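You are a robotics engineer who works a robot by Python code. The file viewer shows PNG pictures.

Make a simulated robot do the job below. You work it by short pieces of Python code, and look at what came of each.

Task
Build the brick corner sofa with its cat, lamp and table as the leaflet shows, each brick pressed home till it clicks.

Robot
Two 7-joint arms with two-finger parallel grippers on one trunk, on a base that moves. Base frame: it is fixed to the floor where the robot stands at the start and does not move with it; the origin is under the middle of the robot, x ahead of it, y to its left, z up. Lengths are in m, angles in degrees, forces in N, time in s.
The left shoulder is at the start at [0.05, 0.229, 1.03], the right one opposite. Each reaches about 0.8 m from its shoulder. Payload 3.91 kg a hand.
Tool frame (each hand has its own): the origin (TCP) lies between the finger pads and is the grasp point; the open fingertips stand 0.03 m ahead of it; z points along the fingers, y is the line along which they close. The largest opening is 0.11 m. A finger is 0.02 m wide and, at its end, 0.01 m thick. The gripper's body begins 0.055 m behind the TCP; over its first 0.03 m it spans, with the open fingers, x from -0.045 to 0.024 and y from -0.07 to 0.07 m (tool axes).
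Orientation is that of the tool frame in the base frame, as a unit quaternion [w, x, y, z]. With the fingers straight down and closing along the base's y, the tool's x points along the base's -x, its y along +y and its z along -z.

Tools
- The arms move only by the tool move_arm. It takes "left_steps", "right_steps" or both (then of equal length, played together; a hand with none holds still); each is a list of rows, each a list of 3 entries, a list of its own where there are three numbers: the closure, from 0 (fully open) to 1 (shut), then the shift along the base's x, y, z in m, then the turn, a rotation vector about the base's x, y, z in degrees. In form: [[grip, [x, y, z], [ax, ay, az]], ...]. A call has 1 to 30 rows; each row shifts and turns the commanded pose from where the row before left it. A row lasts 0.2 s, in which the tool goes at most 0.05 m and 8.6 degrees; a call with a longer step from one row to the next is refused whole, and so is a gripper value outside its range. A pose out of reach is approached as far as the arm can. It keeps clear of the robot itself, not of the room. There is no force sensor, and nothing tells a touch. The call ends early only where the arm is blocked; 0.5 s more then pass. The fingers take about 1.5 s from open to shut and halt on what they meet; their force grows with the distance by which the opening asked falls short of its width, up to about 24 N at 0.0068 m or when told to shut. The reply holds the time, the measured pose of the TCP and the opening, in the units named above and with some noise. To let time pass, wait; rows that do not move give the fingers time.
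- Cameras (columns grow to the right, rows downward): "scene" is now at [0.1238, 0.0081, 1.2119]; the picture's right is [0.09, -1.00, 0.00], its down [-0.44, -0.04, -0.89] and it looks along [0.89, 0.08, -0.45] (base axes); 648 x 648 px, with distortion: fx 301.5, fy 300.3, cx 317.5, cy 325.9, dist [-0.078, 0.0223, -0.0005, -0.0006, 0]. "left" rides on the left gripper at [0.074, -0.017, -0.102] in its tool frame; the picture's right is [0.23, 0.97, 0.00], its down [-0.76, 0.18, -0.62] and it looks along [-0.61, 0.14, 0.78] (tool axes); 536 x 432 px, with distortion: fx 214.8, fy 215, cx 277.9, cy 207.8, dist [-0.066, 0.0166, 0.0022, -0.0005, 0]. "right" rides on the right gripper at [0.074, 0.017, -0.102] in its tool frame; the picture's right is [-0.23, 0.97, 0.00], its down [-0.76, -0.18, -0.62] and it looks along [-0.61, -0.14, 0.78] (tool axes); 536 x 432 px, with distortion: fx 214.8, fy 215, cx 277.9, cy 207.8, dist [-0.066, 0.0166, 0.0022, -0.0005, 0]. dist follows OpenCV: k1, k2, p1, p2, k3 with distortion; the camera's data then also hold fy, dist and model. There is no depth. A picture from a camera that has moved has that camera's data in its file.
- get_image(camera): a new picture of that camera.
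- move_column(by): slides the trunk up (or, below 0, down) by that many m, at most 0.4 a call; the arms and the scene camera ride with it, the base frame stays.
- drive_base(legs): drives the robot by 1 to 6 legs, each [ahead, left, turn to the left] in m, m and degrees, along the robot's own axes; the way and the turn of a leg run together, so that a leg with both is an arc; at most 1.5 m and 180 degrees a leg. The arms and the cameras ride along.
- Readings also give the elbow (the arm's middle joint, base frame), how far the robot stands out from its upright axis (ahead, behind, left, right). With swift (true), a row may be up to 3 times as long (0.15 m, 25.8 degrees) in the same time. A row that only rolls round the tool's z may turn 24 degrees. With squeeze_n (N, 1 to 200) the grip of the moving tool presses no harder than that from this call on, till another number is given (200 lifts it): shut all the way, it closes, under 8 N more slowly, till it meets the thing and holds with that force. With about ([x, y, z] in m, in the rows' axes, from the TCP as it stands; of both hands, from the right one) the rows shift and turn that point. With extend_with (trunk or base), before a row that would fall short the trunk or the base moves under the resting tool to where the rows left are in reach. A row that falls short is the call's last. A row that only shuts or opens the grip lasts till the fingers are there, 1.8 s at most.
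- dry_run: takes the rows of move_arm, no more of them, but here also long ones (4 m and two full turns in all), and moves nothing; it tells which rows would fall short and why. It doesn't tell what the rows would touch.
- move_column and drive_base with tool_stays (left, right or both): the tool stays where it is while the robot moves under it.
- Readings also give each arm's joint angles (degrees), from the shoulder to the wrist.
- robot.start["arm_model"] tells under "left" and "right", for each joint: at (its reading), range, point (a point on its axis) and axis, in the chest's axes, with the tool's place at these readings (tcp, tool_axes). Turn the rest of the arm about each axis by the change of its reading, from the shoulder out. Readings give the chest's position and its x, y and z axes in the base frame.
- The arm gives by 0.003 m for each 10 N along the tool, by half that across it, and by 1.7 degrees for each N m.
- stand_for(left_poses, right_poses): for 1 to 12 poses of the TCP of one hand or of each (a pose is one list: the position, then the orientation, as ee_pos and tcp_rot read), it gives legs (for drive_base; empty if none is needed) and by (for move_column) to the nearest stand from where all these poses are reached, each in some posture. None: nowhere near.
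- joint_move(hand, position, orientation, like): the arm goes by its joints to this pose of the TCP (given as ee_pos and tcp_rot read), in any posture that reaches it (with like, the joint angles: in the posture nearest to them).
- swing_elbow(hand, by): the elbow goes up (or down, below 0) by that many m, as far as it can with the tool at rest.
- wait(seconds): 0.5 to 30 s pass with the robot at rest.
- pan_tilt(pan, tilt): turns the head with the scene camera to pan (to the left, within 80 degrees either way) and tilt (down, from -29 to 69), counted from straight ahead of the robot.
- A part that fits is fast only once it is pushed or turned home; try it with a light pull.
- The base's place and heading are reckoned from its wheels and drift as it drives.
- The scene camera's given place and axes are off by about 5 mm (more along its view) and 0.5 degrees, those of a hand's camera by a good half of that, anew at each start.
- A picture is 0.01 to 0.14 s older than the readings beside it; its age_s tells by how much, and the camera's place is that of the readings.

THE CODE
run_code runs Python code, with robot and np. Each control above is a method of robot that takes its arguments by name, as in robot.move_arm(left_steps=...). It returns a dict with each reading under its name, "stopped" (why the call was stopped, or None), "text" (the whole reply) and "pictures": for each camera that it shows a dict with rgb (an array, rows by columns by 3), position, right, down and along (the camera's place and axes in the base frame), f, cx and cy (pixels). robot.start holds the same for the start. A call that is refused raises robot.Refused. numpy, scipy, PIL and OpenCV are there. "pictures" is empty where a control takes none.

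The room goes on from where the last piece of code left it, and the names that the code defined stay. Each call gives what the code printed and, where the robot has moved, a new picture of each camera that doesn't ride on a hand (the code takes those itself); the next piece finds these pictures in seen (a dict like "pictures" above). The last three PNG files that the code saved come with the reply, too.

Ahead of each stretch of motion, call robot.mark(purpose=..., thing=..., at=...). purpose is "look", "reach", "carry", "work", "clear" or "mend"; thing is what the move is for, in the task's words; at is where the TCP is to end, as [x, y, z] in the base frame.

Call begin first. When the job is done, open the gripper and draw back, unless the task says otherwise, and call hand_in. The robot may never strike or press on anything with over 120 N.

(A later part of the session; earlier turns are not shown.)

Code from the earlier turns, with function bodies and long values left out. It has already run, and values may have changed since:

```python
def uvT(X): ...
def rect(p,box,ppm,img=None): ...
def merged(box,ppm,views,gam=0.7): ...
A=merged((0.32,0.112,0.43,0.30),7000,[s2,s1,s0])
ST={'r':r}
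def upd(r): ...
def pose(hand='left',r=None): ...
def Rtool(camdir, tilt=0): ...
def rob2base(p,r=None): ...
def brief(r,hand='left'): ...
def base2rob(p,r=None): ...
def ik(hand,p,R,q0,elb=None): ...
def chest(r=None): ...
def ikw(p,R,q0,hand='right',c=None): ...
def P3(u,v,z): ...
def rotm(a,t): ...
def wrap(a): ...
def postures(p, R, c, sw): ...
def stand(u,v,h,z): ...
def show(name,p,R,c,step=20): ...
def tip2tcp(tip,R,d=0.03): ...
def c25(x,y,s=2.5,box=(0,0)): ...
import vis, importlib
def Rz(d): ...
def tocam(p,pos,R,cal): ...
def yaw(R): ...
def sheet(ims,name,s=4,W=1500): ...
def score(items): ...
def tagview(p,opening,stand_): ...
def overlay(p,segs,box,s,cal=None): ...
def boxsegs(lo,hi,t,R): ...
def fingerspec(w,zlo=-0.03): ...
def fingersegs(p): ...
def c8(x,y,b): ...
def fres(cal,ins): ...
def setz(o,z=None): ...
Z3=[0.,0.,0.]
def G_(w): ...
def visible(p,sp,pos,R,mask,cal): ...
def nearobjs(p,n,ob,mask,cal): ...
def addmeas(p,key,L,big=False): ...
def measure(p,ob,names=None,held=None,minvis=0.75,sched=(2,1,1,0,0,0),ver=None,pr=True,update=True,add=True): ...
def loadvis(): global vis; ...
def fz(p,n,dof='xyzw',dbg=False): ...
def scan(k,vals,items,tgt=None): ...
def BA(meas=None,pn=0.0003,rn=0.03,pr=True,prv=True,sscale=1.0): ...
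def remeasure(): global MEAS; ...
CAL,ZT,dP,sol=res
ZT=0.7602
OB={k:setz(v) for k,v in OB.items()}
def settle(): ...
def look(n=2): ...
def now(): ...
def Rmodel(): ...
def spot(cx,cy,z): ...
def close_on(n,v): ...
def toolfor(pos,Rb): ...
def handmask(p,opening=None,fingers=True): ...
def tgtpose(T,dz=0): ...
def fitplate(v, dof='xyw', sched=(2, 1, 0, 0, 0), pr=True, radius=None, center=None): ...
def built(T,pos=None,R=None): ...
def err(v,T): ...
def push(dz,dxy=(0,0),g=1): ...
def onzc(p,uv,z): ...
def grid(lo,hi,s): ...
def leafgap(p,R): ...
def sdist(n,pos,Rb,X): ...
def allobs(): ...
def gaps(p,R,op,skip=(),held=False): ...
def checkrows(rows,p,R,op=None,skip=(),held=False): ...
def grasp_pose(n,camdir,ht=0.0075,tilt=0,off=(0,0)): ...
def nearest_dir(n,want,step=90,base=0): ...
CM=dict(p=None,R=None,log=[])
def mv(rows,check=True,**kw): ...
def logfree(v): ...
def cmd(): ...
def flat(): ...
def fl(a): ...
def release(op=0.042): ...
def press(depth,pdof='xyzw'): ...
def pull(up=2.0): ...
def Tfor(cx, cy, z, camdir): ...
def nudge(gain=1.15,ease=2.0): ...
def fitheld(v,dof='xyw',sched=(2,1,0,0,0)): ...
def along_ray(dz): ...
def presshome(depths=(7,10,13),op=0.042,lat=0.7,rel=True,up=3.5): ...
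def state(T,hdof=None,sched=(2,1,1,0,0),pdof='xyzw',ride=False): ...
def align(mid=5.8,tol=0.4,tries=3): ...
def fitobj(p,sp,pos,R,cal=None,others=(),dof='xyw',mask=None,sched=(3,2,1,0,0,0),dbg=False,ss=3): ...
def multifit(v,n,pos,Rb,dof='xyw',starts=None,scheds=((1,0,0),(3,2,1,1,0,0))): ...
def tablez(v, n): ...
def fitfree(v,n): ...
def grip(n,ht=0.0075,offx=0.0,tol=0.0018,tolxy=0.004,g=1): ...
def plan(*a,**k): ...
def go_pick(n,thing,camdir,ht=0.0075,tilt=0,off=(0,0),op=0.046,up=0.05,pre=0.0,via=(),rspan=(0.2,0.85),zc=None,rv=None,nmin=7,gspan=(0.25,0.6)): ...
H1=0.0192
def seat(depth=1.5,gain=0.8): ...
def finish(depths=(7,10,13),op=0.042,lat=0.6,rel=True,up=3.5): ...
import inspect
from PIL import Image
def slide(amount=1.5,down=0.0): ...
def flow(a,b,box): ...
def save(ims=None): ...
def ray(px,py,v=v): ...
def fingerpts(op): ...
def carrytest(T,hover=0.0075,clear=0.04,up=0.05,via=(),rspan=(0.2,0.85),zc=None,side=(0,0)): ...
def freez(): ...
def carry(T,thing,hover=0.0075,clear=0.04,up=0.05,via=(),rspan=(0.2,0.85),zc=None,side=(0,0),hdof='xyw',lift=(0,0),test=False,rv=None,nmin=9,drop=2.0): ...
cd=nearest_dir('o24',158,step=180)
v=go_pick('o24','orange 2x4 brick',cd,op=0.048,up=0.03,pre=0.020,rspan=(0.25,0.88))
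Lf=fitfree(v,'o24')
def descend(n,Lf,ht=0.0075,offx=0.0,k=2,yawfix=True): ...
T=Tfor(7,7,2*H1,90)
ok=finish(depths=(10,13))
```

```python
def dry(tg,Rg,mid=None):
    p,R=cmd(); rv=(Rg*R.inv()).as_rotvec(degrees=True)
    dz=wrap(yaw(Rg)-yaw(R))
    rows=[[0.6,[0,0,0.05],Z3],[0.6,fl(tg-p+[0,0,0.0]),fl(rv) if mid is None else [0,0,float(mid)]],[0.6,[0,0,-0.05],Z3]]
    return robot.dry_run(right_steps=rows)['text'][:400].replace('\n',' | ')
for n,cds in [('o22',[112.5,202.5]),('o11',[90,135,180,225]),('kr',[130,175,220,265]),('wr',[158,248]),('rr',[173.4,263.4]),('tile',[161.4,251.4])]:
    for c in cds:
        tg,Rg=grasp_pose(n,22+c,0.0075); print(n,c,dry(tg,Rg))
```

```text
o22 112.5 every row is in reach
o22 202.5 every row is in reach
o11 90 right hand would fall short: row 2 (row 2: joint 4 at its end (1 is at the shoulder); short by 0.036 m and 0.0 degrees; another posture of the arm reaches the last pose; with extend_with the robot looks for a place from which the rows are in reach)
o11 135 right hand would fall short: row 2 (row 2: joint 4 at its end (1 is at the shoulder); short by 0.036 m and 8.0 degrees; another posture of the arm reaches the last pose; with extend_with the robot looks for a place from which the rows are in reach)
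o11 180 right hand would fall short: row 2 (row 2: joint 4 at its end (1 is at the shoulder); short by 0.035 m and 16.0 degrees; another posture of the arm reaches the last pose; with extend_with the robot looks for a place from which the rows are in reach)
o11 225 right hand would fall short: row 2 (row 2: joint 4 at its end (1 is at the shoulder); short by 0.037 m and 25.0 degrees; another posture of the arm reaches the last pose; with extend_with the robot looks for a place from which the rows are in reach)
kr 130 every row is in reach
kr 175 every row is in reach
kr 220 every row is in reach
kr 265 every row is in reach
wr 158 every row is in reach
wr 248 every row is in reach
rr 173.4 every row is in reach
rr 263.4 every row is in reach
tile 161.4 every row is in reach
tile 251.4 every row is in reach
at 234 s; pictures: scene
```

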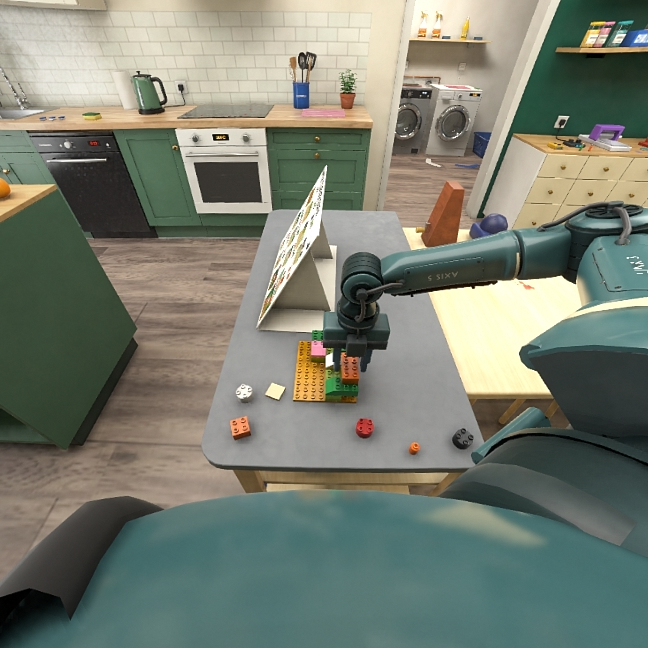

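```python
cd=nearest_dir('o22',112,step=90); print(cd-22)
v=go_pick('o22','orange 2x2 brick',cd,op=0.048,up=0.035,rspan=(0.25,0.85)); save()
Lf=fitfree(v,'o22')
for n in ['wr','tile']:
    try:
        L=multifit(v,n,*OB[n]); print(n,uvT(L['pos']).round(4),round(yaw(L['R'])-22,1),round(L['rms'],1)); ST['ims'].append(L['img'])
    except Exception as ex: print(n,'x',str(ex)[:40])
sheet(ST['ims'],'im0.png')
Image.fromarray(np.asarray(v['rgb']).astype(np.uint8)).resize((1072,864),Image.BICUBIC).save('a.png')
```

```text
112.54507661254021
fingers at grasp [(7.5, 'table'), (44.7, 'wr'), (53.7, 'tile')] leaflet (0.14862152907674805, 1)
rows 10 least gap (3.9, 'o24', 0) leaflet [0.06 1.   2.  ]
t 236.9 uv [ 0.5617 -0.4571] z 0.7978 camdir 134.46 zax [ 0.  0. -1.] open 0.0475 q [75.3, 23.3, -103.8, 100.8, -107.7, 73.8, 92.4] elb [ 0.8265 -0.3568] 1.0764
landed [-1.48  0.85  0.17]
   meas-cmd [-4.26  1.98  0.29 -0.06 -0.01 -0.01]
o22 moved by [-0.4  2. ] 0.4 rms 3.9
o22 free z 760.82 +- 0.11 rms 3.9 in tool [ 0.73  0.87 37.05] yaw off 0.3
wr [ 0.554  -0.3813] 66.6 4.7
tile [ 0.6137 -0.3676] -18.6 1.8
at 237 s; pictures: scene, im0.png, a.png
```

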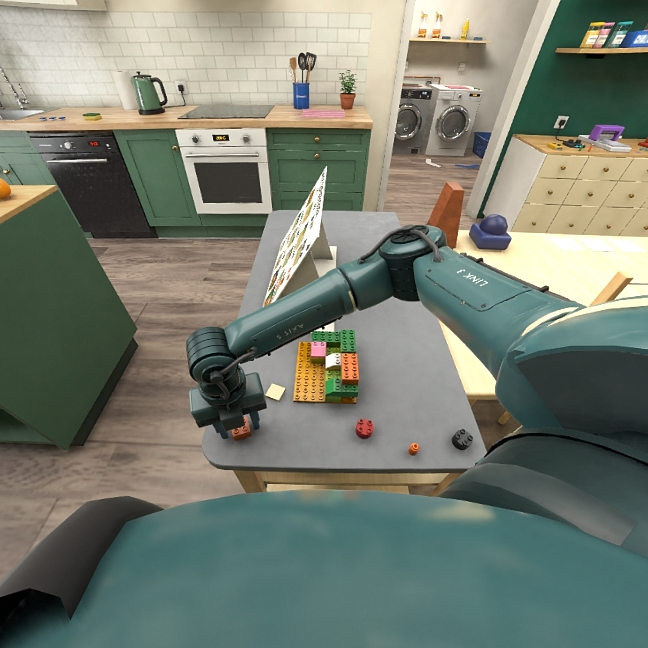

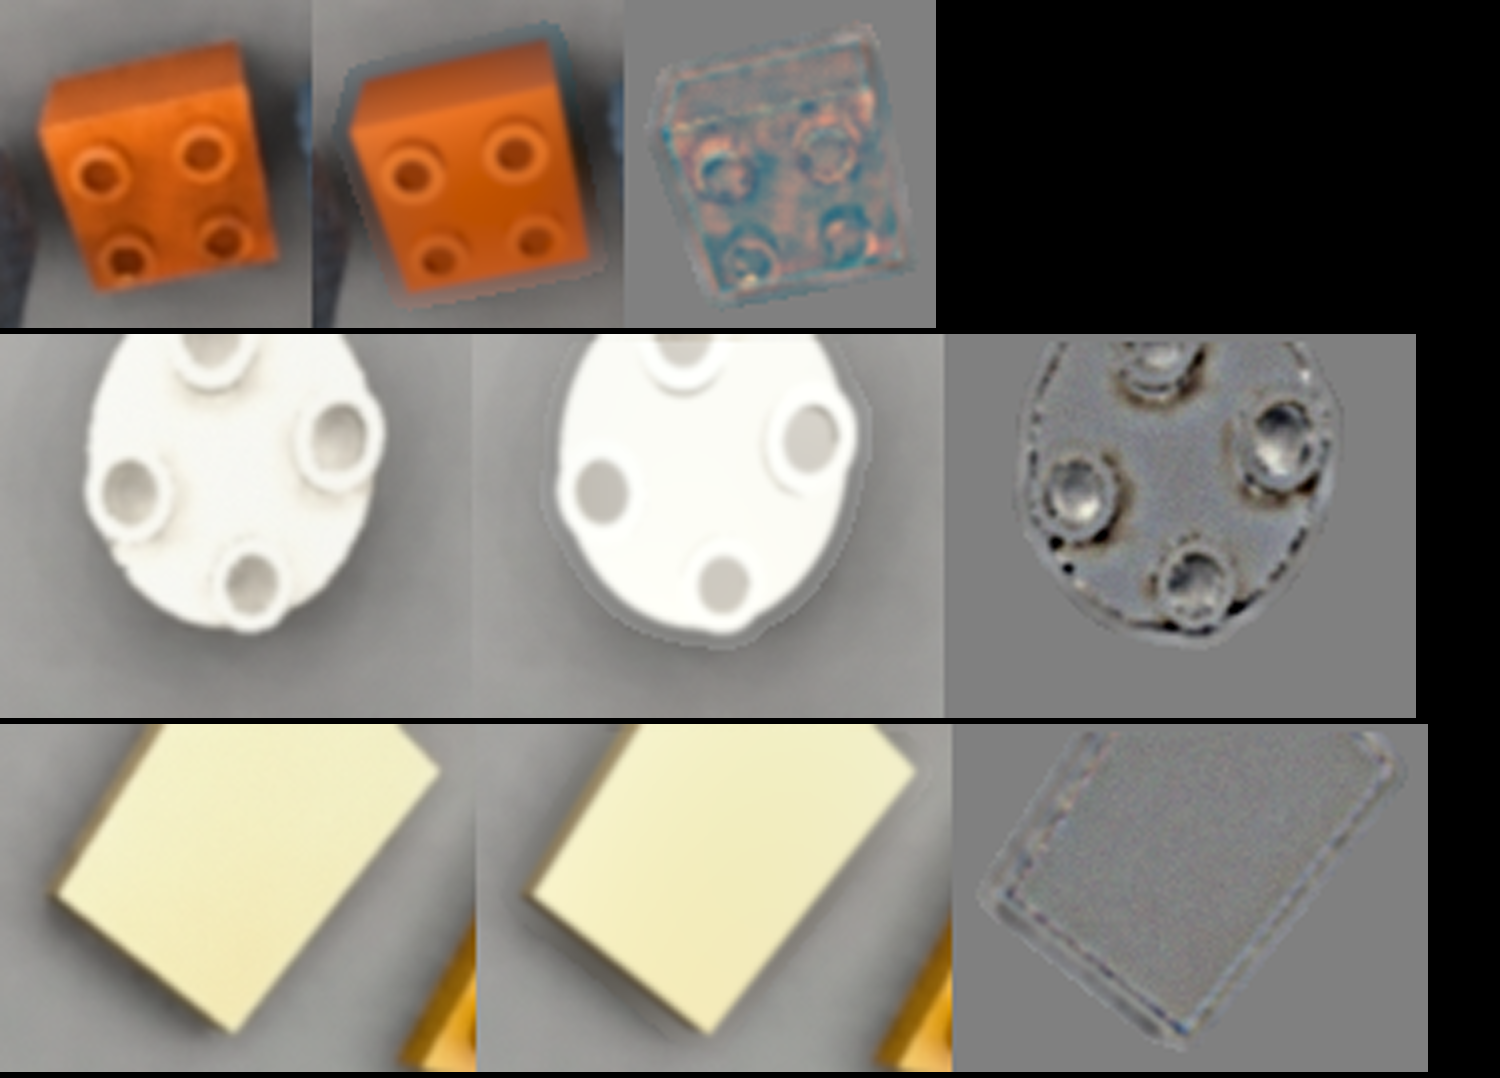

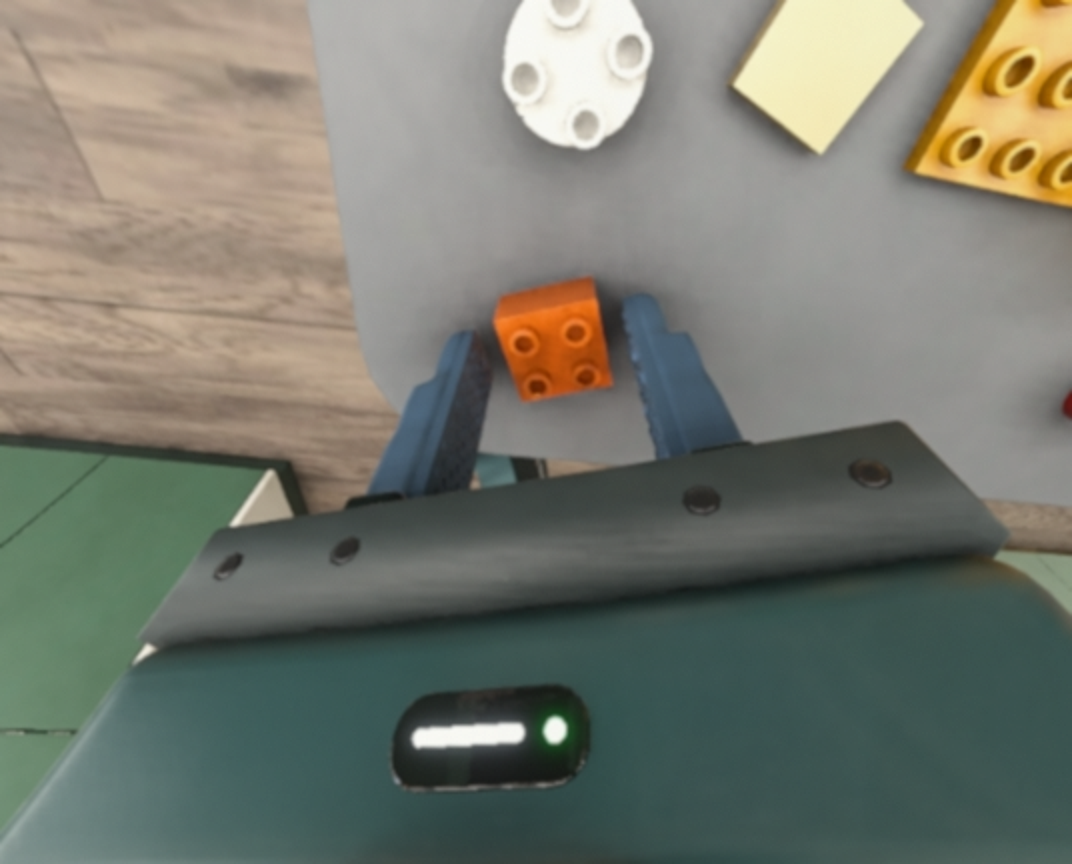

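```python
OB['wr']=(P3(0.5543,-0.3823,ZT),Rz(22+66.7)); OB['tile']=(P3(0.614,-0.3683,ZT),Rz(22-18.6))
grip('o22')
T=Tfor(8,7,3*H1,90); print(T)
carry(T,'orange 2x2 brick',clear=0.028,rspan=(0.2,0.8))
freez(); save()
```

```text
o22 free z 760.82 +- 0.11 rms 3.9 in tool [ 0.73  0.87 37.06] yaw off 0.3
table z by [('tile', 760.14, 0.02, 1.8), ('wr', 759.73, 0.04, 4.4)]
table z used 760.11
opening 0.0305
held [ 0.38  0.   37.76]
(8, 7, 0.0576, 90)
camdir 90.9 fingers at target [(5.0, 'o24'), (23.1, 'gs'), (23.3, 'g24b')] opened [(9.1, 'o24'), (23.1, 'gs'), (24.5, 'g24b')] leaflet (0.08762058088545788, 1)
rows 11 least gap (3.7, 'o24', 10) leaflet [0.066 1.    7.   ]
t 240.3 uv [ 0.7648 -0.3546] z 0.8691 camdir 112.75 zax [-0.0055 -0.0011 -1.    ] open 0.0305 q [82.0, 67.1, -100.3, 121.0, -102.0, 76.4, 87.8] elb [ 1.0537 -0.3788] 1.1293
plate [ 715.14 -305.58] z 759.58 yaw 91.04 up [-0.  0.] rms 6.4 sd [0.01 0.01 0.03 0.01]
held o22 [ 0.29 -0.18 37.76] change [-0.09 -0.18 -0.  ] rot [ 0.    0.   -0.34] rms 4.7 sd [0.03 0.03 0.13]
brick - target (model X,Y,Z mm) [ 0.27 -1.14  7.88] rot [-0.11  0.07 -0.43]
   reported z 869.22 deflection -0.24
   meas-cmd [-3.8   1.13 -0.13 -0.06  0.26 -0.06]
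held o22 [ 0.21 -0.22 37.89] change [-0.08 -0.04  0.13] rot [ 0.   -0.   -0.05] rms 4.7 sd [0.03 0.11 0.19 0.13]
brick - target (model X,Y,Z mm) [ 0.35 -1.18  7.75] rot [-0.11  0.07 -0.48]
at 240 s; pictures: scene, im0.png, im1.png
```

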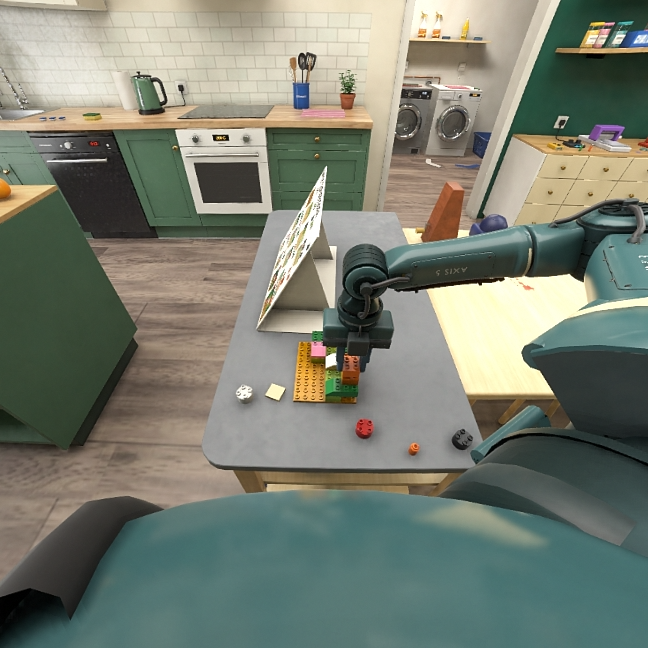

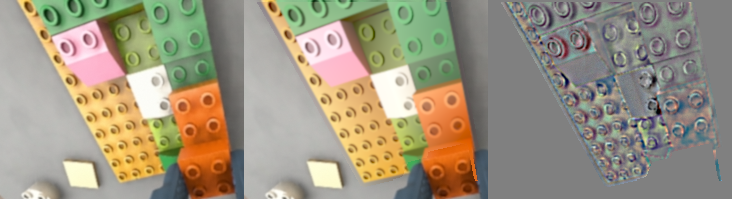

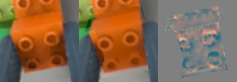

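```python
ok=finish(depths=(7.5,10,13)); print(ok)
```

```text
plate [ 715.49 -306.24] z 761.37 yaw 91.0 up [-0.  0.] rms 7.0 sd [0.01 0.01 0.03 0.01]
brick - target (model X,Y,Z mm) [-0.09 -0.32  3.27] rot [-0.19 -0.06 -0.45]
   reported z 866.4 deflection 3.33
   seat cmd [-0.22  0.91] got [-0.36  0.82 -4.61] chest [0.984, -0.4811, 1.155]
plate [ 714.82 -305.3 ] z 760.27 yaw 91.16 up [-0.  0.] rms 6.3 sd [0.01 0.01 0.02 0.01]
held o22 [ 0.29 -0.18 37.79] change [-0.    0.    0.03] rot [0. 0. 0.] rms 5.1 sd [0.06]
brick - target (model X,Y,Z mm) [ 0.04 -0.3  -0.09] rot [-0.15  0.3  -0.44]
   reported z 861.93 deflection 7.86
plate [ 714.94 -305.97] z 762.98 yaw 91.09 up [-0.0058  0.0062] rms 7.3 sd [0.02 0.01 0.03 0.01 0.01 0.01]
held o22 [ 0.29 -0.18 37.81] change [0.   0.   0.05] rot [0. 0. 0.] rms 5.9 sd [0.06]
brick - target (model X,Y,Z mm) [ 0.06 -0.25 -0.33] rot [-0.27  0.36 -0.42]
   reported z 864.92 deflection -0.14
hand rose 2.99
HOLDS
plate [ 715.43 -305.69] z 760.55 yaw 91.06 up [0. 0.] rms 6.9 sd [0.01 0.01 0.02 0.01]
True
at 243 s; pictures: scene
```

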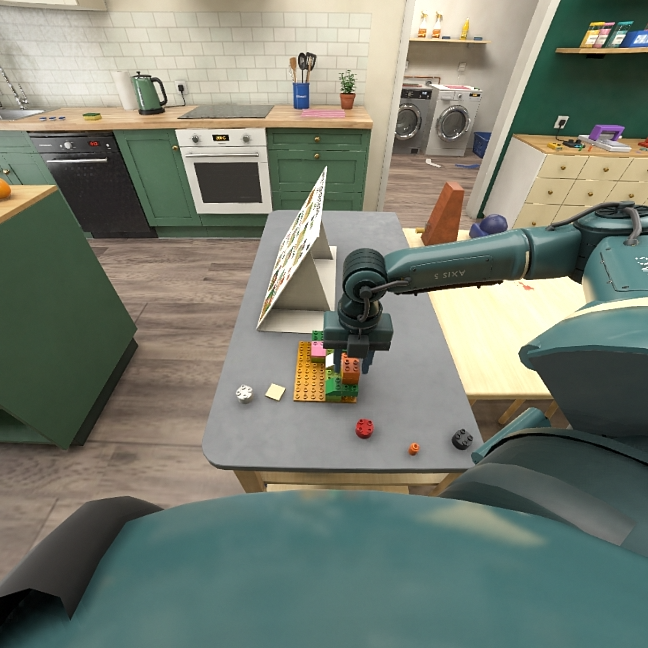

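```python
import os,glob
print(os.getcwd(),[(f,os.path.getsize(f)//1000) for f in sorted(glob.glob('*.png'),key=os.path.getmtime)])
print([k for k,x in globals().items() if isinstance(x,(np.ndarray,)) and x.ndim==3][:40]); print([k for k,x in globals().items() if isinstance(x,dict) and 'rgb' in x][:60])
```

```text
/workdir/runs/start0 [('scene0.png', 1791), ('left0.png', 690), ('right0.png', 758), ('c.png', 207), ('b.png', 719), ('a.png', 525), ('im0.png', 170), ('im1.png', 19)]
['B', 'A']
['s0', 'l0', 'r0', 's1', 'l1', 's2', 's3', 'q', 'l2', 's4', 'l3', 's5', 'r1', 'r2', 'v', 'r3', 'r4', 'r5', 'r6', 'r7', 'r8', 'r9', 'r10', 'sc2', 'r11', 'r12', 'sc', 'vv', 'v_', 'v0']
at 243 s; pictures: none, as the robot has not moved
```

```python
names=['l1','l2','l3','q','r1','r2','r3','r4','r5','s2','s3','s4']
W=Image.new('RGB',(1440,870))
from PIL import ImageDraw
for i,k in enumerate(names):
    im=Image.fromarray(np.asarray(globals()[k]['rgb']).astype(np.uint8)).resize((360,290)); ImageDraw.Draw(im).text((5,5),k,fill=(255,0,0)); W.paste(im,((i%4)*360,(i//4)*290))
W.save('a.png')
```

```text
at 243 s; pictures: a.png
```

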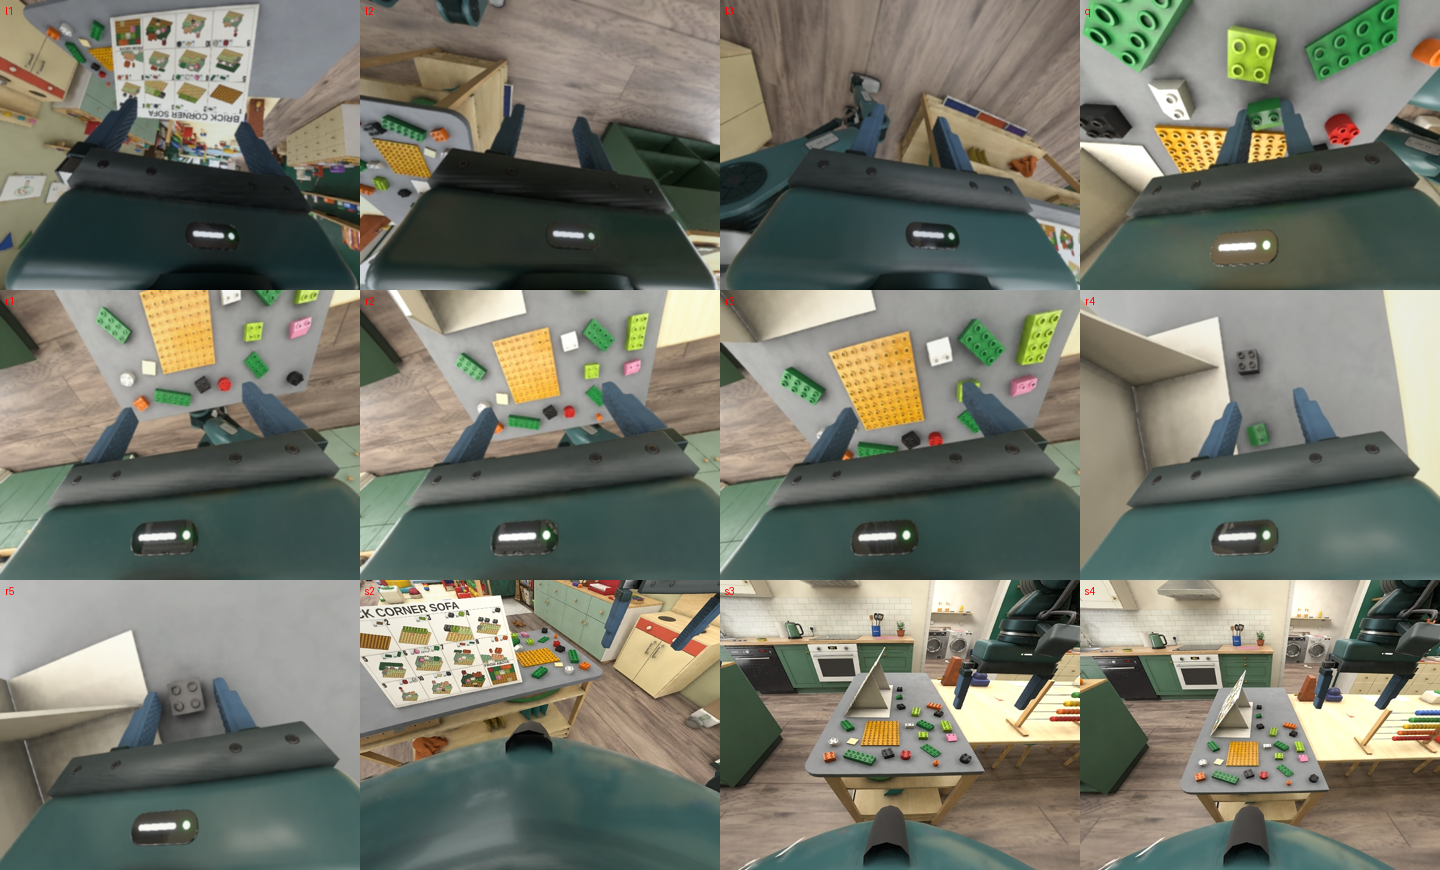

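```python
for k,x in list(globals().items()):
    if isinstance(x,(list,tuple)) and len(x) and isinstance(x[0],dict) and 'rgb' in x[0]: print(k,'list',len(x))
    elif isinstance(x,dict) and len(x) and isinstance(next(iter(x.values())),dict) and 'rgb' in next(iter(x.values())): print(k,'dict',list(x)[:10])
    elif isinstance(x,Image.Image): print(k,x.size)
    elif isinstance(x,np.ndarray) and x.ndim==3: print(k,x.shape)
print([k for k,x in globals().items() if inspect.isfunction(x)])
```

```text
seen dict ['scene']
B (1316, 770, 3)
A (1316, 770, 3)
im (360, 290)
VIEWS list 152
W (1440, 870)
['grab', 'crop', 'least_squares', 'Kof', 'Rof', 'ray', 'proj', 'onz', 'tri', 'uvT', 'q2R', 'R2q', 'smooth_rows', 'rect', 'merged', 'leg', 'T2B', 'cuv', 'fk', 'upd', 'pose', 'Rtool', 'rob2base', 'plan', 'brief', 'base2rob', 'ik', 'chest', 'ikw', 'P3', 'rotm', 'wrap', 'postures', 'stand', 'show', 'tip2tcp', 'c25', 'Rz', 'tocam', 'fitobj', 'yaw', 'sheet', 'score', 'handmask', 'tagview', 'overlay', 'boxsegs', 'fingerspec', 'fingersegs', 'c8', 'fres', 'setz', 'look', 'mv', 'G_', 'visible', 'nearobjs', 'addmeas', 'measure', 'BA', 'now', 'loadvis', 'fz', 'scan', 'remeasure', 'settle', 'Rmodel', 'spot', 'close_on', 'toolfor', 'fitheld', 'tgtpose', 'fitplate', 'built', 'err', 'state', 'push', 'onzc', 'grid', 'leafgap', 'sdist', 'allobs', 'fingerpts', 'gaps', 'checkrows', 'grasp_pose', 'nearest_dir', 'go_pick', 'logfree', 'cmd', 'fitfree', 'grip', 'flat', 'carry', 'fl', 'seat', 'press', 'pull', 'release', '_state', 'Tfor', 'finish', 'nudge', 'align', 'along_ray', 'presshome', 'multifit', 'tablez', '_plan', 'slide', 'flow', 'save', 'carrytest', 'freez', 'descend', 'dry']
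at 243 s; pictures: none, as the robot has not moved
```

```python
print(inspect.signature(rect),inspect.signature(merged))
Image.fromarray(np.clip(A,0,255).astype(np.uint8)).save('a.png')
```

```text
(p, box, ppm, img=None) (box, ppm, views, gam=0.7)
at 243 s; pictures: a.png
```

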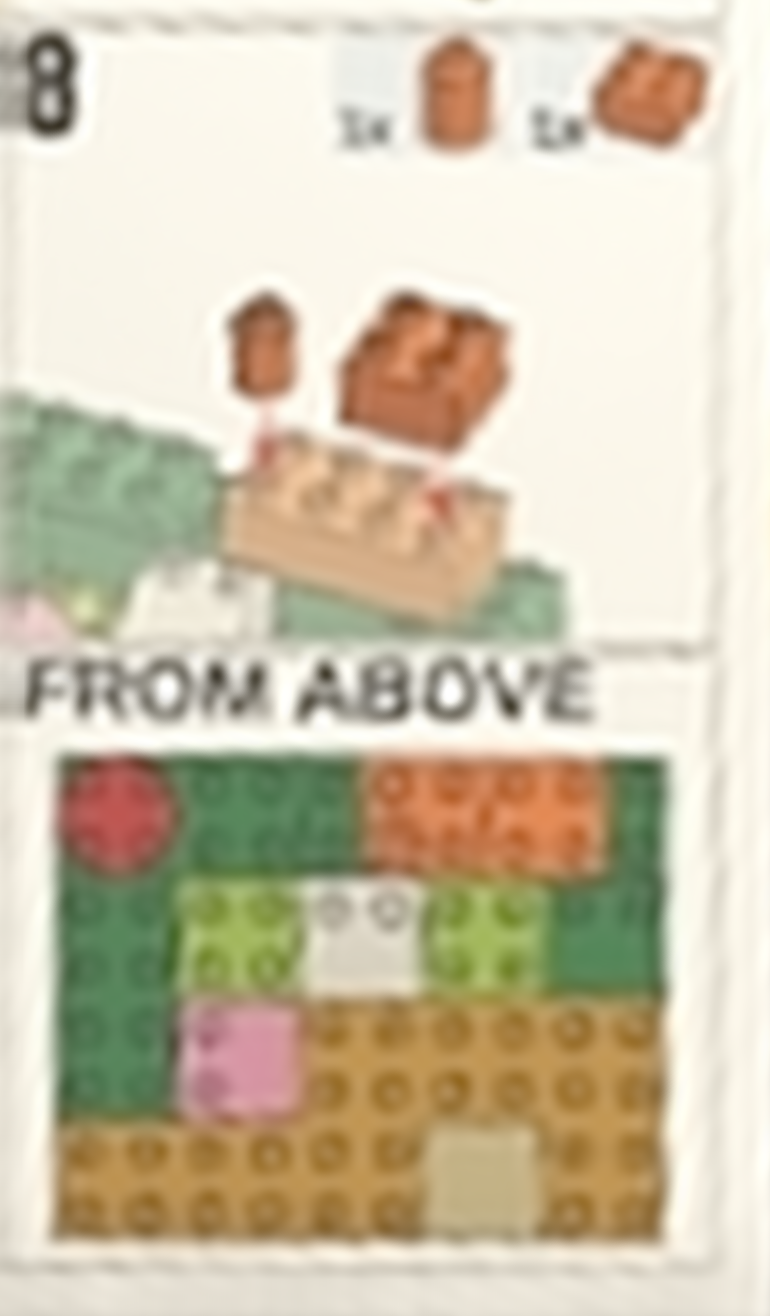

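```python
print(ST['r']['trunk travel left (down, up)'], ST['r']['chest position'])
t0=cmd()[0]
robot.mark(purpose='reach',thing='orange 1x1 round brick',at=fl(grasp_pose('o11',22+90,0.0075)[0]))
r=upd(robot.move_column(by=0.10)); CM['p']=CM['p']+[0,0,0.10]
brief(r,'right'); print(r['chest position'], r['trunk travel left (down, up)'], 'meas-cmd',(np.array(r['right_ee_pos'])-cmd()[0])*1000)
for c in (90,120):
    tg,Rg=grasp_pose('o11',22+c,0.0075); p,R=cmd()
    for up in (0.02,0.04,0.06):
        rows=[[0.6,fl(tg-p+[0,0,up]),fl((Rg*R.inv()).as_rotvec(degrees=True))],[0.6,[0,0,-up],Z3]]; print(c,up,robot.dry_run(right_steps=rows)['text'][:200])
```

```text
[-0.374, 0.129] [0.9843, -0.4794, 1.1564]
t 244.7 uv [ 0.7637 -0.3519] z 0.9617 camdir 112.84 zax [-0.0022 -0.0033 -1.    ] open 0.0417 q [83.1, 66.7, -103.0, 120.1, -102.2, 74.7, 87.6] elb [ 1.0495 -0.3784] 1.2318
[0.9821, -0.4815, 1.255] [-0.474, 0.029] meas-cmd [-1.4141  0.868   0.4317]
90 0.02 every row is in reach
90 0.04 every row is in reach
90 0.06 every row is in reach
120 0.02 every row is in reach
120 0.04 every row is in reach
120 0.06 every row is in reach
at 245 s; pictures: scene
```

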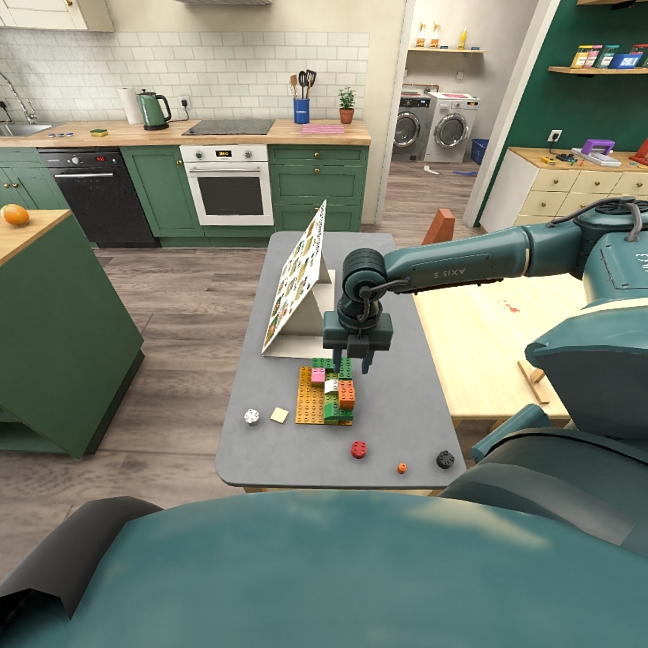

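```python
def go_direct(n,thing,camdir,pts,ht=0.0075,op=0.046,pre=0.0,rspan=(0.1,0.85),off=(0,0),nmin=7):
    tg,Rg=grasp_pose(n,camdir,ht,0,off); p,R=cmd()
    rows=plan(p,R,[*pts,tg+[0,0,pre]],Rg,g0=ST['g'],g1=G_(op),rspan=rspan,gspan=(0.2,0.6),vmax=0.04,rad=0.03,nmin=nmin)
    checkrows(rows,p,R); robot.mark(purpose='reach',thing=thing,at=fl(tg))
    r=mv(rows); v=look(); brief(r,'right'); print('landed',((v['tcp'][0]-tg)*1000).round(2)); ST['v']=v; logfree(v)
    old=OB[n]; L=multifit(v,n,*OB[n]); OB[n]=(L['pos'],L['R']); ST['ims']=[L['img']]
    print(n,'moved by',(uvT(L['pos']-old[0])*1000).round(1),round(wrap(yaw(L['R'])-yaw(old[1])),1),'rms',round(L['rms'],1)); return v
tg,Rg=grasp_pose('o11',22+91,0.0075)
v=go_direct('o11','orange 1x1 round brick',22+91,[tg+Rz(22).apply([-0.01,0.012,0.06])],op=0.032,pre=0.020)
Lf=fitfree(v,'o11'); tb=tablez(v,'o11')
sheet(ST['ims'],'im0.png'); Image.fromarray(np.asarray(v['rgb']).astype(np.uint8)).resize((1072,864),Image.BICUBIC).save('a.png')
```

```text
rows 8 least gap (11.7, 'o11', 7) leaflet [0.086 1.    0.   ]
t 246.9 uv [ 0.8791 -0.4797] z 0.8176 camdir 112.84 zax [-0.0022 -0.0033 -1.    ] open 0.0316 q [59.2, 76.3, -120.5, 129.1, -142.5, 53.3, 105.7] elb [ 1.1048 -0.4243] 1.1982
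landed [-0.58  0.41 19.61]
   meas-cmd [-3.69  1.69 -0.29 -0.2   0.15 -0.03]
o11 moved by [0.5 0.1] 21.5 rms 5.5
o11 free z 761.92 +- 1.13 rms 5.7 in tool [-0.16  0.98 55.4 ] yaw off 8.71
table z by [('rr', 759.81, 0.14, 5.2)]
at 247 s; pictures: scene, im0.png, a.png
```

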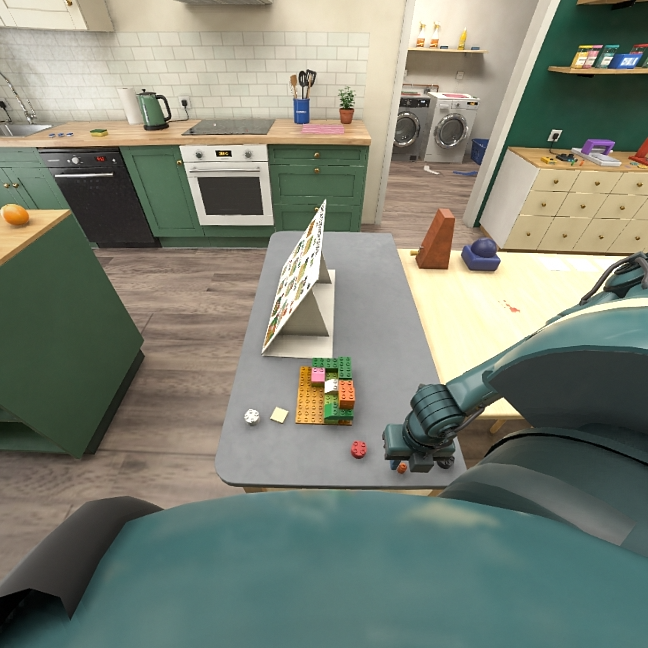

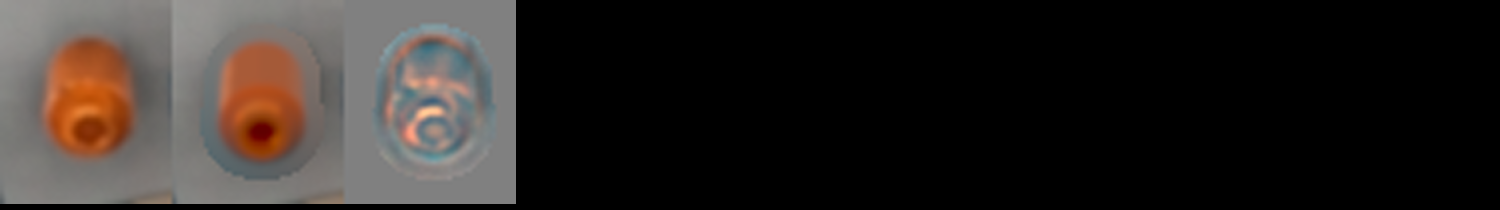

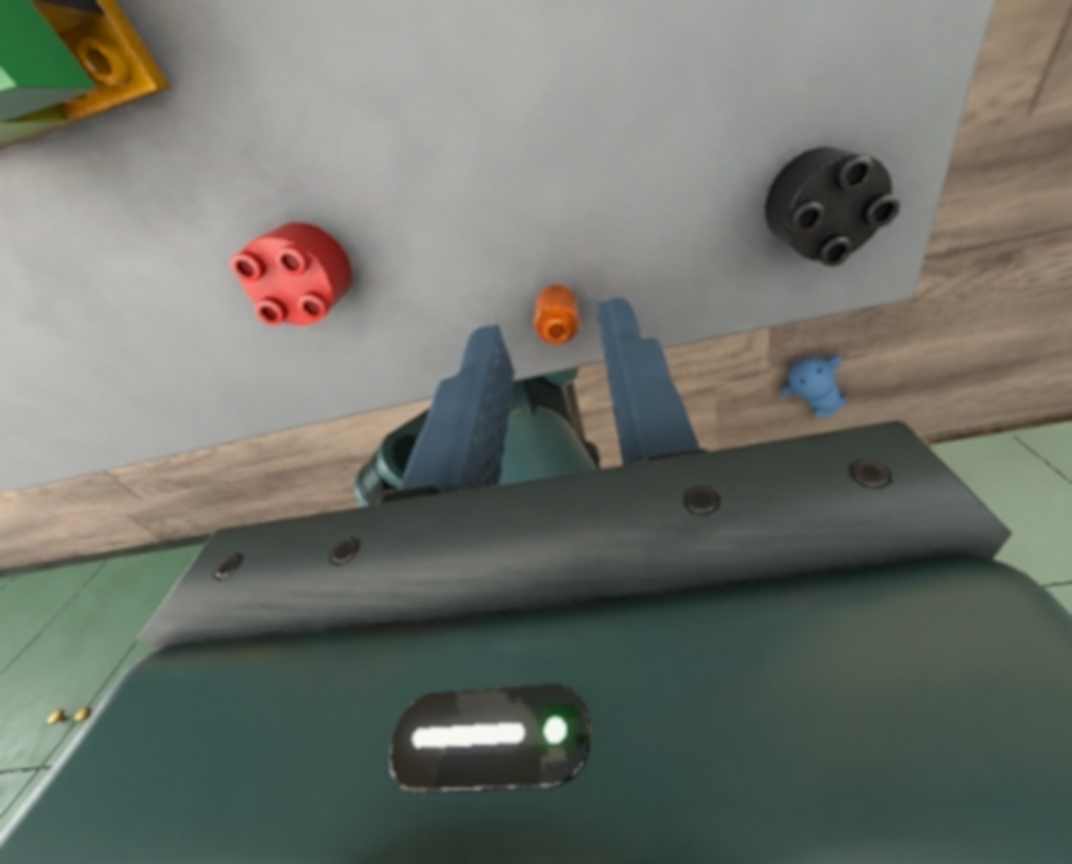

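```python
ims=[]
L=multifit(v,'o11',np.r_[OB['o11'][0][:2],0.7598],Rz(0),dof='xy',scheds=((1,0,0,0,0,0),)); t,R=v['tcp']; print(R.inv().apply(L['pos']-t)*1000,L['rms'],L['sd']); ims.append(L['img']); Lo=L
L=multifit(v,'o11',L['pos'],Rz(0),dof='xyz',starts=[(0,0)],scheds=((0,0,0,0,0,0),)); print(R.inv().apply(L['pos']-t)*1000,L['rms'],L['sd']); ims.append(L['img'])
best=None
for a in (10,25,40,55,70,85):
    L=multifit(v,'kr',np.r_[OB['kr'][0][:2],0.7598],Rz(22+a),starts=[(0,0)],scheds=((2,1,0,0,0),)); print('kr',a,uvT(L['pos']).round(4),round(yaw(L['R'])-22,1),round(L['rms'],2))
    if best is None or L['rms']<best['rms']: best=L
ims.append(best['img']); sheet(ims,'im0.png',s=6)
```

```text
[-0.5747  0.7869 57.5142] 5.5770205451090105 [0.0001 0.0001]
[ 0.8478  1.1582 53.2487] 5.744094424108175 [0.0001 0.0005 0.0011]
kr 10 [ 0.9741 -0.4581] 26.9 2.78
kr 25 [ 0.9742 -0.4581] 39.3 1.91
kr 40 [ 0.9742 -0.4581] 39.3 1.91
kr 55 [ 0.9742 -0.4581] 39.3 1.9
kr 70 [ 0.9742 -0.4582] 54.3 2.95
kr 85 [ 0.9743 -0.4582] 84.2 3.08
at 247 s; pictures: im0.png
```

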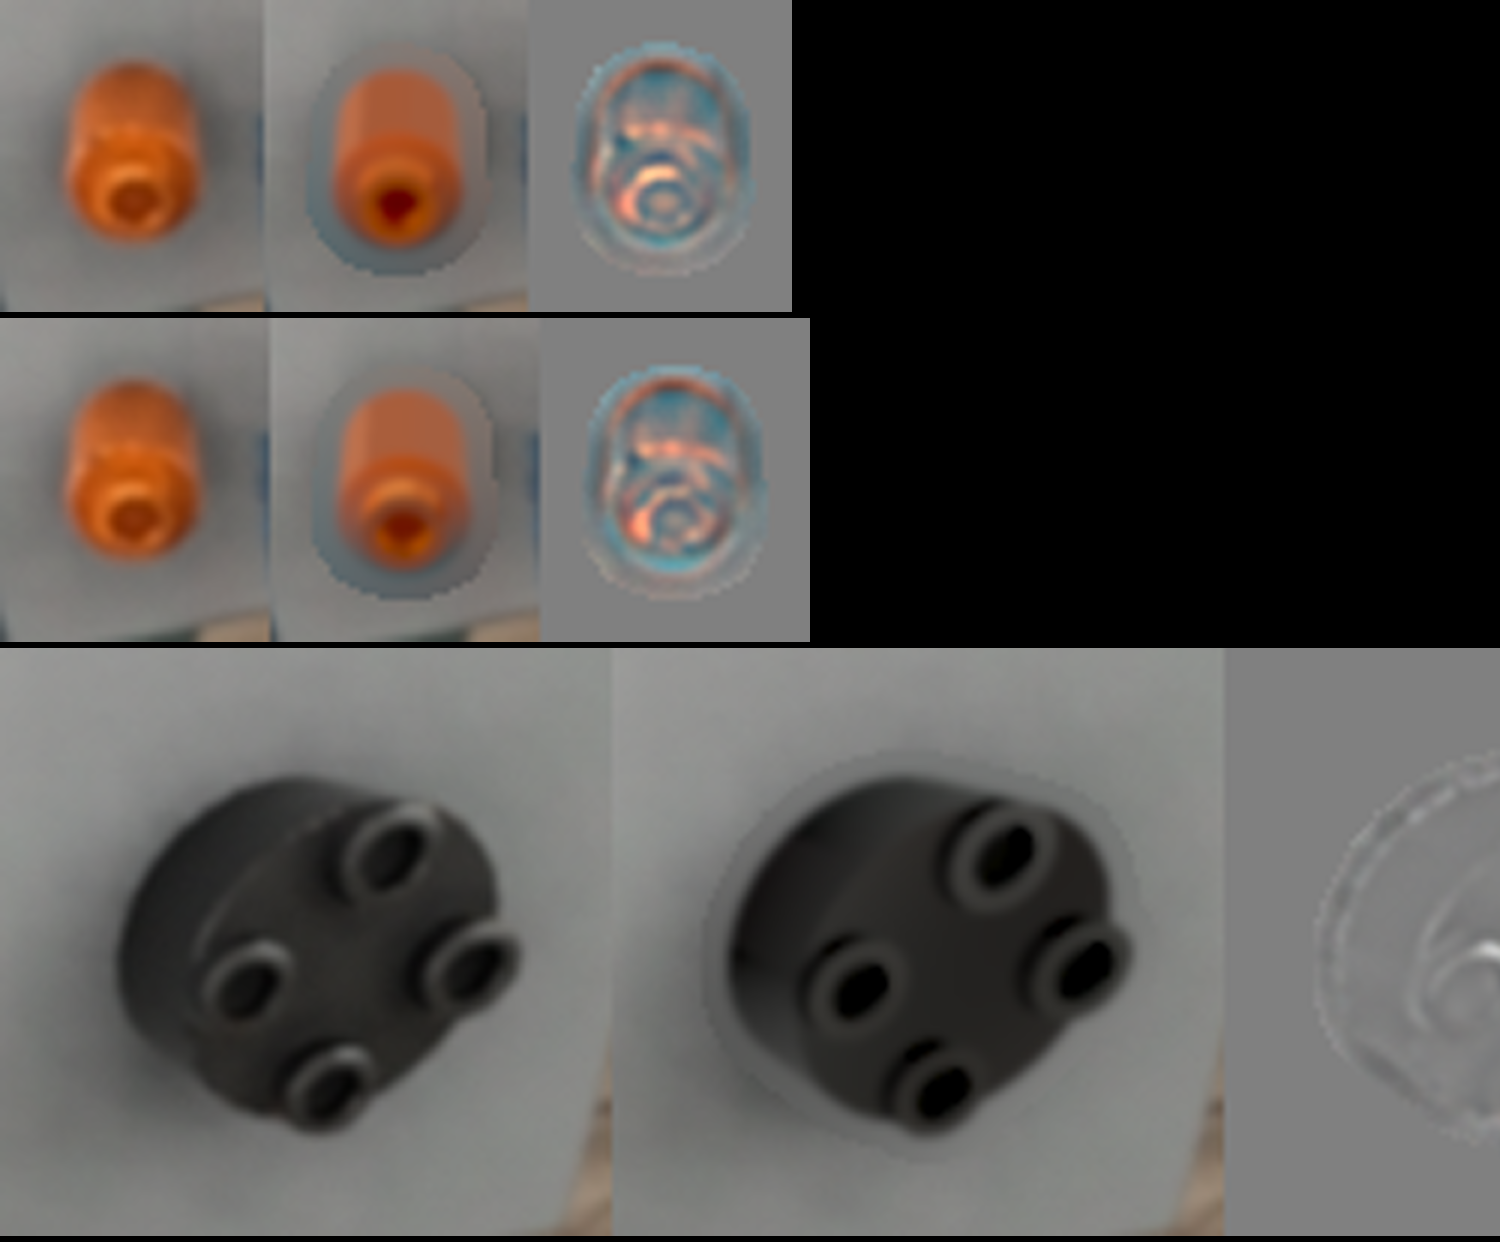

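```python
OB['kr']=(P3(0.9742,-0.4581,ZT),Rz(22+39.3))
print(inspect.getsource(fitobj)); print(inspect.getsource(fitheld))
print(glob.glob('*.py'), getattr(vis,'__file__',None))
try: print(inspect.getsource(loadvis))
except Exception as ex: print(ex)
```

```text
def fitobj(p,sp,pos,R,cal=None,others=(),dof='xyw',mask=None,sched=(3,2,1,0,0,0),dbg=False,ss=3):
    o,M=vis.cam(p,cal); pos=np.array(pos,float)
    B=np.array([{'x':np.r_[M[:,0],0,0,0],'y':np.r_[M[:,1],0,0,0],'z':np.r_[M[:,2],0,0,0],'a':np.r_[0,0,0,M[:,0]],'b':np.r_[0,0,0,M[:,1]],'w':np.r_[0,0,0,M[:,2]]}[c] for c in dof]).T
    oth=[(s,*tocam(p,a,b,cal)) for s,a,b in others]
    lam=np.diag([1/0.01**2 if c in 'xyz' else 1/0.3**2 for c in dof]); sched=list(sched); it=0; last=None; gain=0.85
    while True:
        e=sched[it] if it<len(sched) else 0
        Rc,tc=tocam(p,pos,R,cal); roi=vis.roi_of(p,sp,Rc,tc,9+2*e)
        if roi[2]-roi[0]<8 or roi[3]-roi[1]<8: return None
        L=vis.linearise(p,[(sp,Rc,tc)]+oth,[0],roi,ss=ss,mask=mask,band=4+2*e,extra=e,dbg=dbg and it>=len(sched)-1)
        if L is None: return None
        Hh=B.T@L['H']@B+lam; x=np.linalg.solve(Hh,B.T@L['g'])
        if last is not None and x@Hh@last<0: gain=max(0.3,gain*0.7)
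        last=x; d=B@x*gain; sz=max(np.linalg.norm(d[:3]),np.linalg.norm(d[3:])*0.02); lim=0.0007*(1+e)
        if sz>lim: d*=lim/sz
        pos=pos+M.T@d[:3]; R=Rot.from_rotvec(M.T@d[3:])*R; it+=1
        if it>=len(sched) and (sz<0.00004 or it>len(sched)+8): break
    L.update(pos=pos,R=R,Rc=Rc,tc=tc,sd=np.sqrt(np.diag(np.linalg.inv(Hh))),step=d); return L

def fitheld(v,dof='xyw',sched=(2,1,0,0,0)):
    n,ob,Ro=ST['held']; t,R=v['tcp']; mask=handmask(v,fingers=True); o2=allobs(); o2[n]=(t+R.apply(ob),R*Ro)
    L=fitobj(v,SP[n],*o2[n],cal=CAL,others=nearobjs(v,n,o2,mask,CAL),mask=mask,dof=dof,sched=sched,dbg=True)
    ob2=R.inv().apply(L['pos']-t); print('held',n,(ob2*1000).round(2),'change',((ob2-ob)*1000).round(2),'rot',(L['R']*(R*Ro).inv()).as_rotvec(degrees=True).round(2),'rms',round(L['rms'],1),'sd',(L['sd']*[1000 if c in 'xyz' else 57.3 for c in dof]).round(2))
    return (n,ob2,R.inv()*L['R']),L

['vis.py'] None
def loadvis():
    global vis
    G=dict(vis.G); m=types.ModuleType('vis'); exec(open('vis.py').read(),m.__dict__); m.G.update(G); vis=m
at 247 s; pictures: none, as the robot has not moved
```

```python
t,R=v['tcp']; Lo['pos']=Lo['pos']+R.apply([0.0006,0,0]); OB['o11']=(Lo['pos'],Rz(0))
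t,R=ST['v']['tcp']; want=tip2tcp(Lo['pos']+[0,0,0.0075],R); d=want-t; g=ST['g']; print(d*1000)
mv([[g,fl(d*[0.7,0.7,0.55]),Z3],[g,fl(d*[0.3,0.3,0.45]),Z3]],check=False)
v=look(); ST['v']=v; t,R=v['tcp']
tb=tablez(v,'o11')
L=multifit(v,'o11',Lo['pos'],Rz(0),dof='xy',scheds=((1,0,0,0,0,0),)); print(R.inv().apply(L['pos']-t)*1000,L['rms'],L['sd']); sheet([L['img']],'im0.png',s=6)
```

```text
[  0.6959   0.3009 -20.015 ]
table z by [('rr', 760.7, 0.1, 5.9)]
[-0.8538  0.4978 38.4816] 6.160831164837431 [0.0001 0.0001]
at 248 s; pictures: scene, im0.png
```

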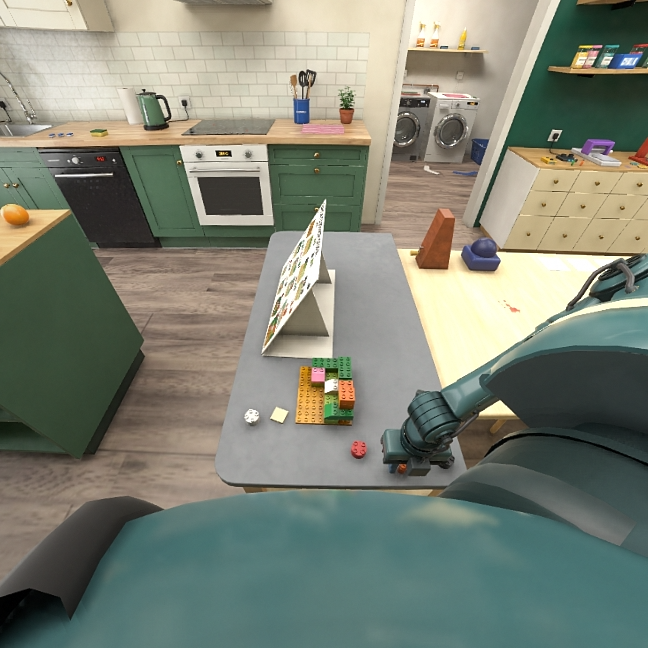

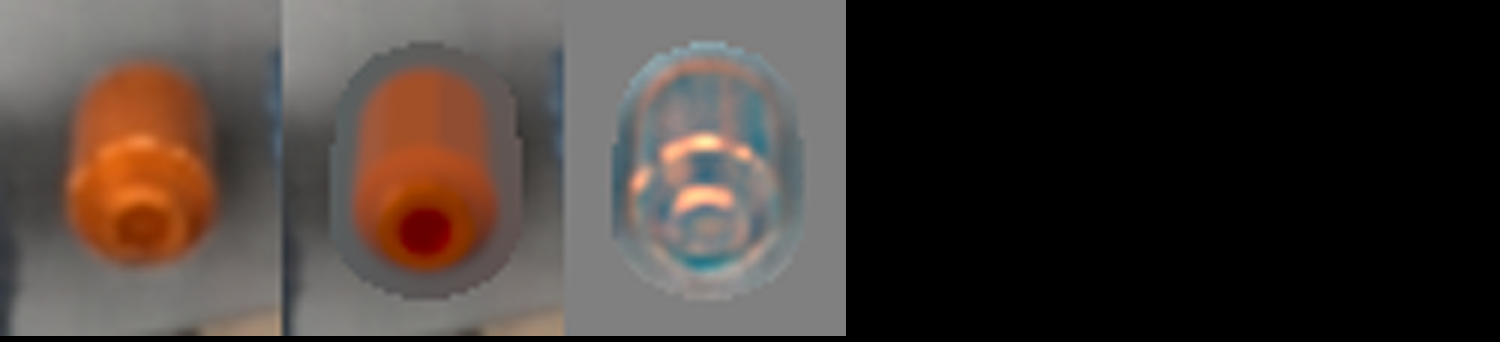

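```python
vpre=v
r=mv([[1,Z3,Z3]],check=False); print('opening',r['right_opening'])
v=look(4); ST['v']=v
from scipy import ndimage as ndi
def circ(c,r,z,n=90): a=np.linspace(0,2*np.pi,n,endpoint=False); return np.c_[c[0]+r*np.cos(a),c[1]+r*np.sin(a),np.full(n,z)]
def projT(v,Xt):
    t,R=v['tcp']; o,M=vis.cam(v,CAL); return vis.projc(v,(R.apply(Xt)+t-o)@M.T)
def drawtail(v,ob,s=14,box=(258,135,298,195),rr=0.00775):
    im=Image.fromarray(np.clip(v['f32'],0,255).astype(np.uint8)).crop(box).resize(((box[2]-box[0])*s,(box[3]-box[1])*s),Image.BICUBIC); D=ImageDraw.Draw(im)
    for r_,z,col in [(rr,0,'cyan'),(rr,0.0192,'blue'),(0.0048,0.023,'lime'),(0.0029,0.023,'white')]:
        uv=projT(v,circ(ob,r_,ob[2]-z,48))
        for a,b in (uv+0.5-box[:2])*s: D.ellipse([a-1.2,b-1.2,a+1.2,b+1.2],fill=col)
    return im
W=Image.new('RGB',(1120,840)); W.paste(drawtail(vpre,np.array([0.0,0.0006,0.0377])),(0,0)); W.paste(drawtail(v,np.array([0.0,0.0,0.0377])),(560,0)); W.save('a.png')
tb=tablez(v,'o11'); print(v['tcp'][0][2], vpre['tcp'][0][2])
for vv_ in (vpre,v):
    for n in ('rr','kr'):
        L=multifit(vv_,n,*OB[n],dof='xyzw',starts=[(0,0)],scheds=((2,1,0,0,0),)); t,R=vv_['tcp']; print(n,R.inv().apply(L['pos']-t)*1000,(t[2]-L['pos'][2])*1000,L['rms'])
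```

```text
opening 0.0144
table z by [('rr', 760.65, 0.11, 5.8)]
0.7982813504202033 0.7982808500397477
rr [ 37.4029 -85.5606  37.6311] 37.62258273296815 5.972575305762753
kr [18.8329 95.1528 38.9049] 38.94313851097997 1.9898505458573477
rr [ 37.4062 -85.6344  37.6363] 37.63605727641228 5.8087822913575335
kr [18.8602 95.1244 38.8614] 38.89212144870247 1.882285133068649
at 249 s; pictures: scene, a.png
```

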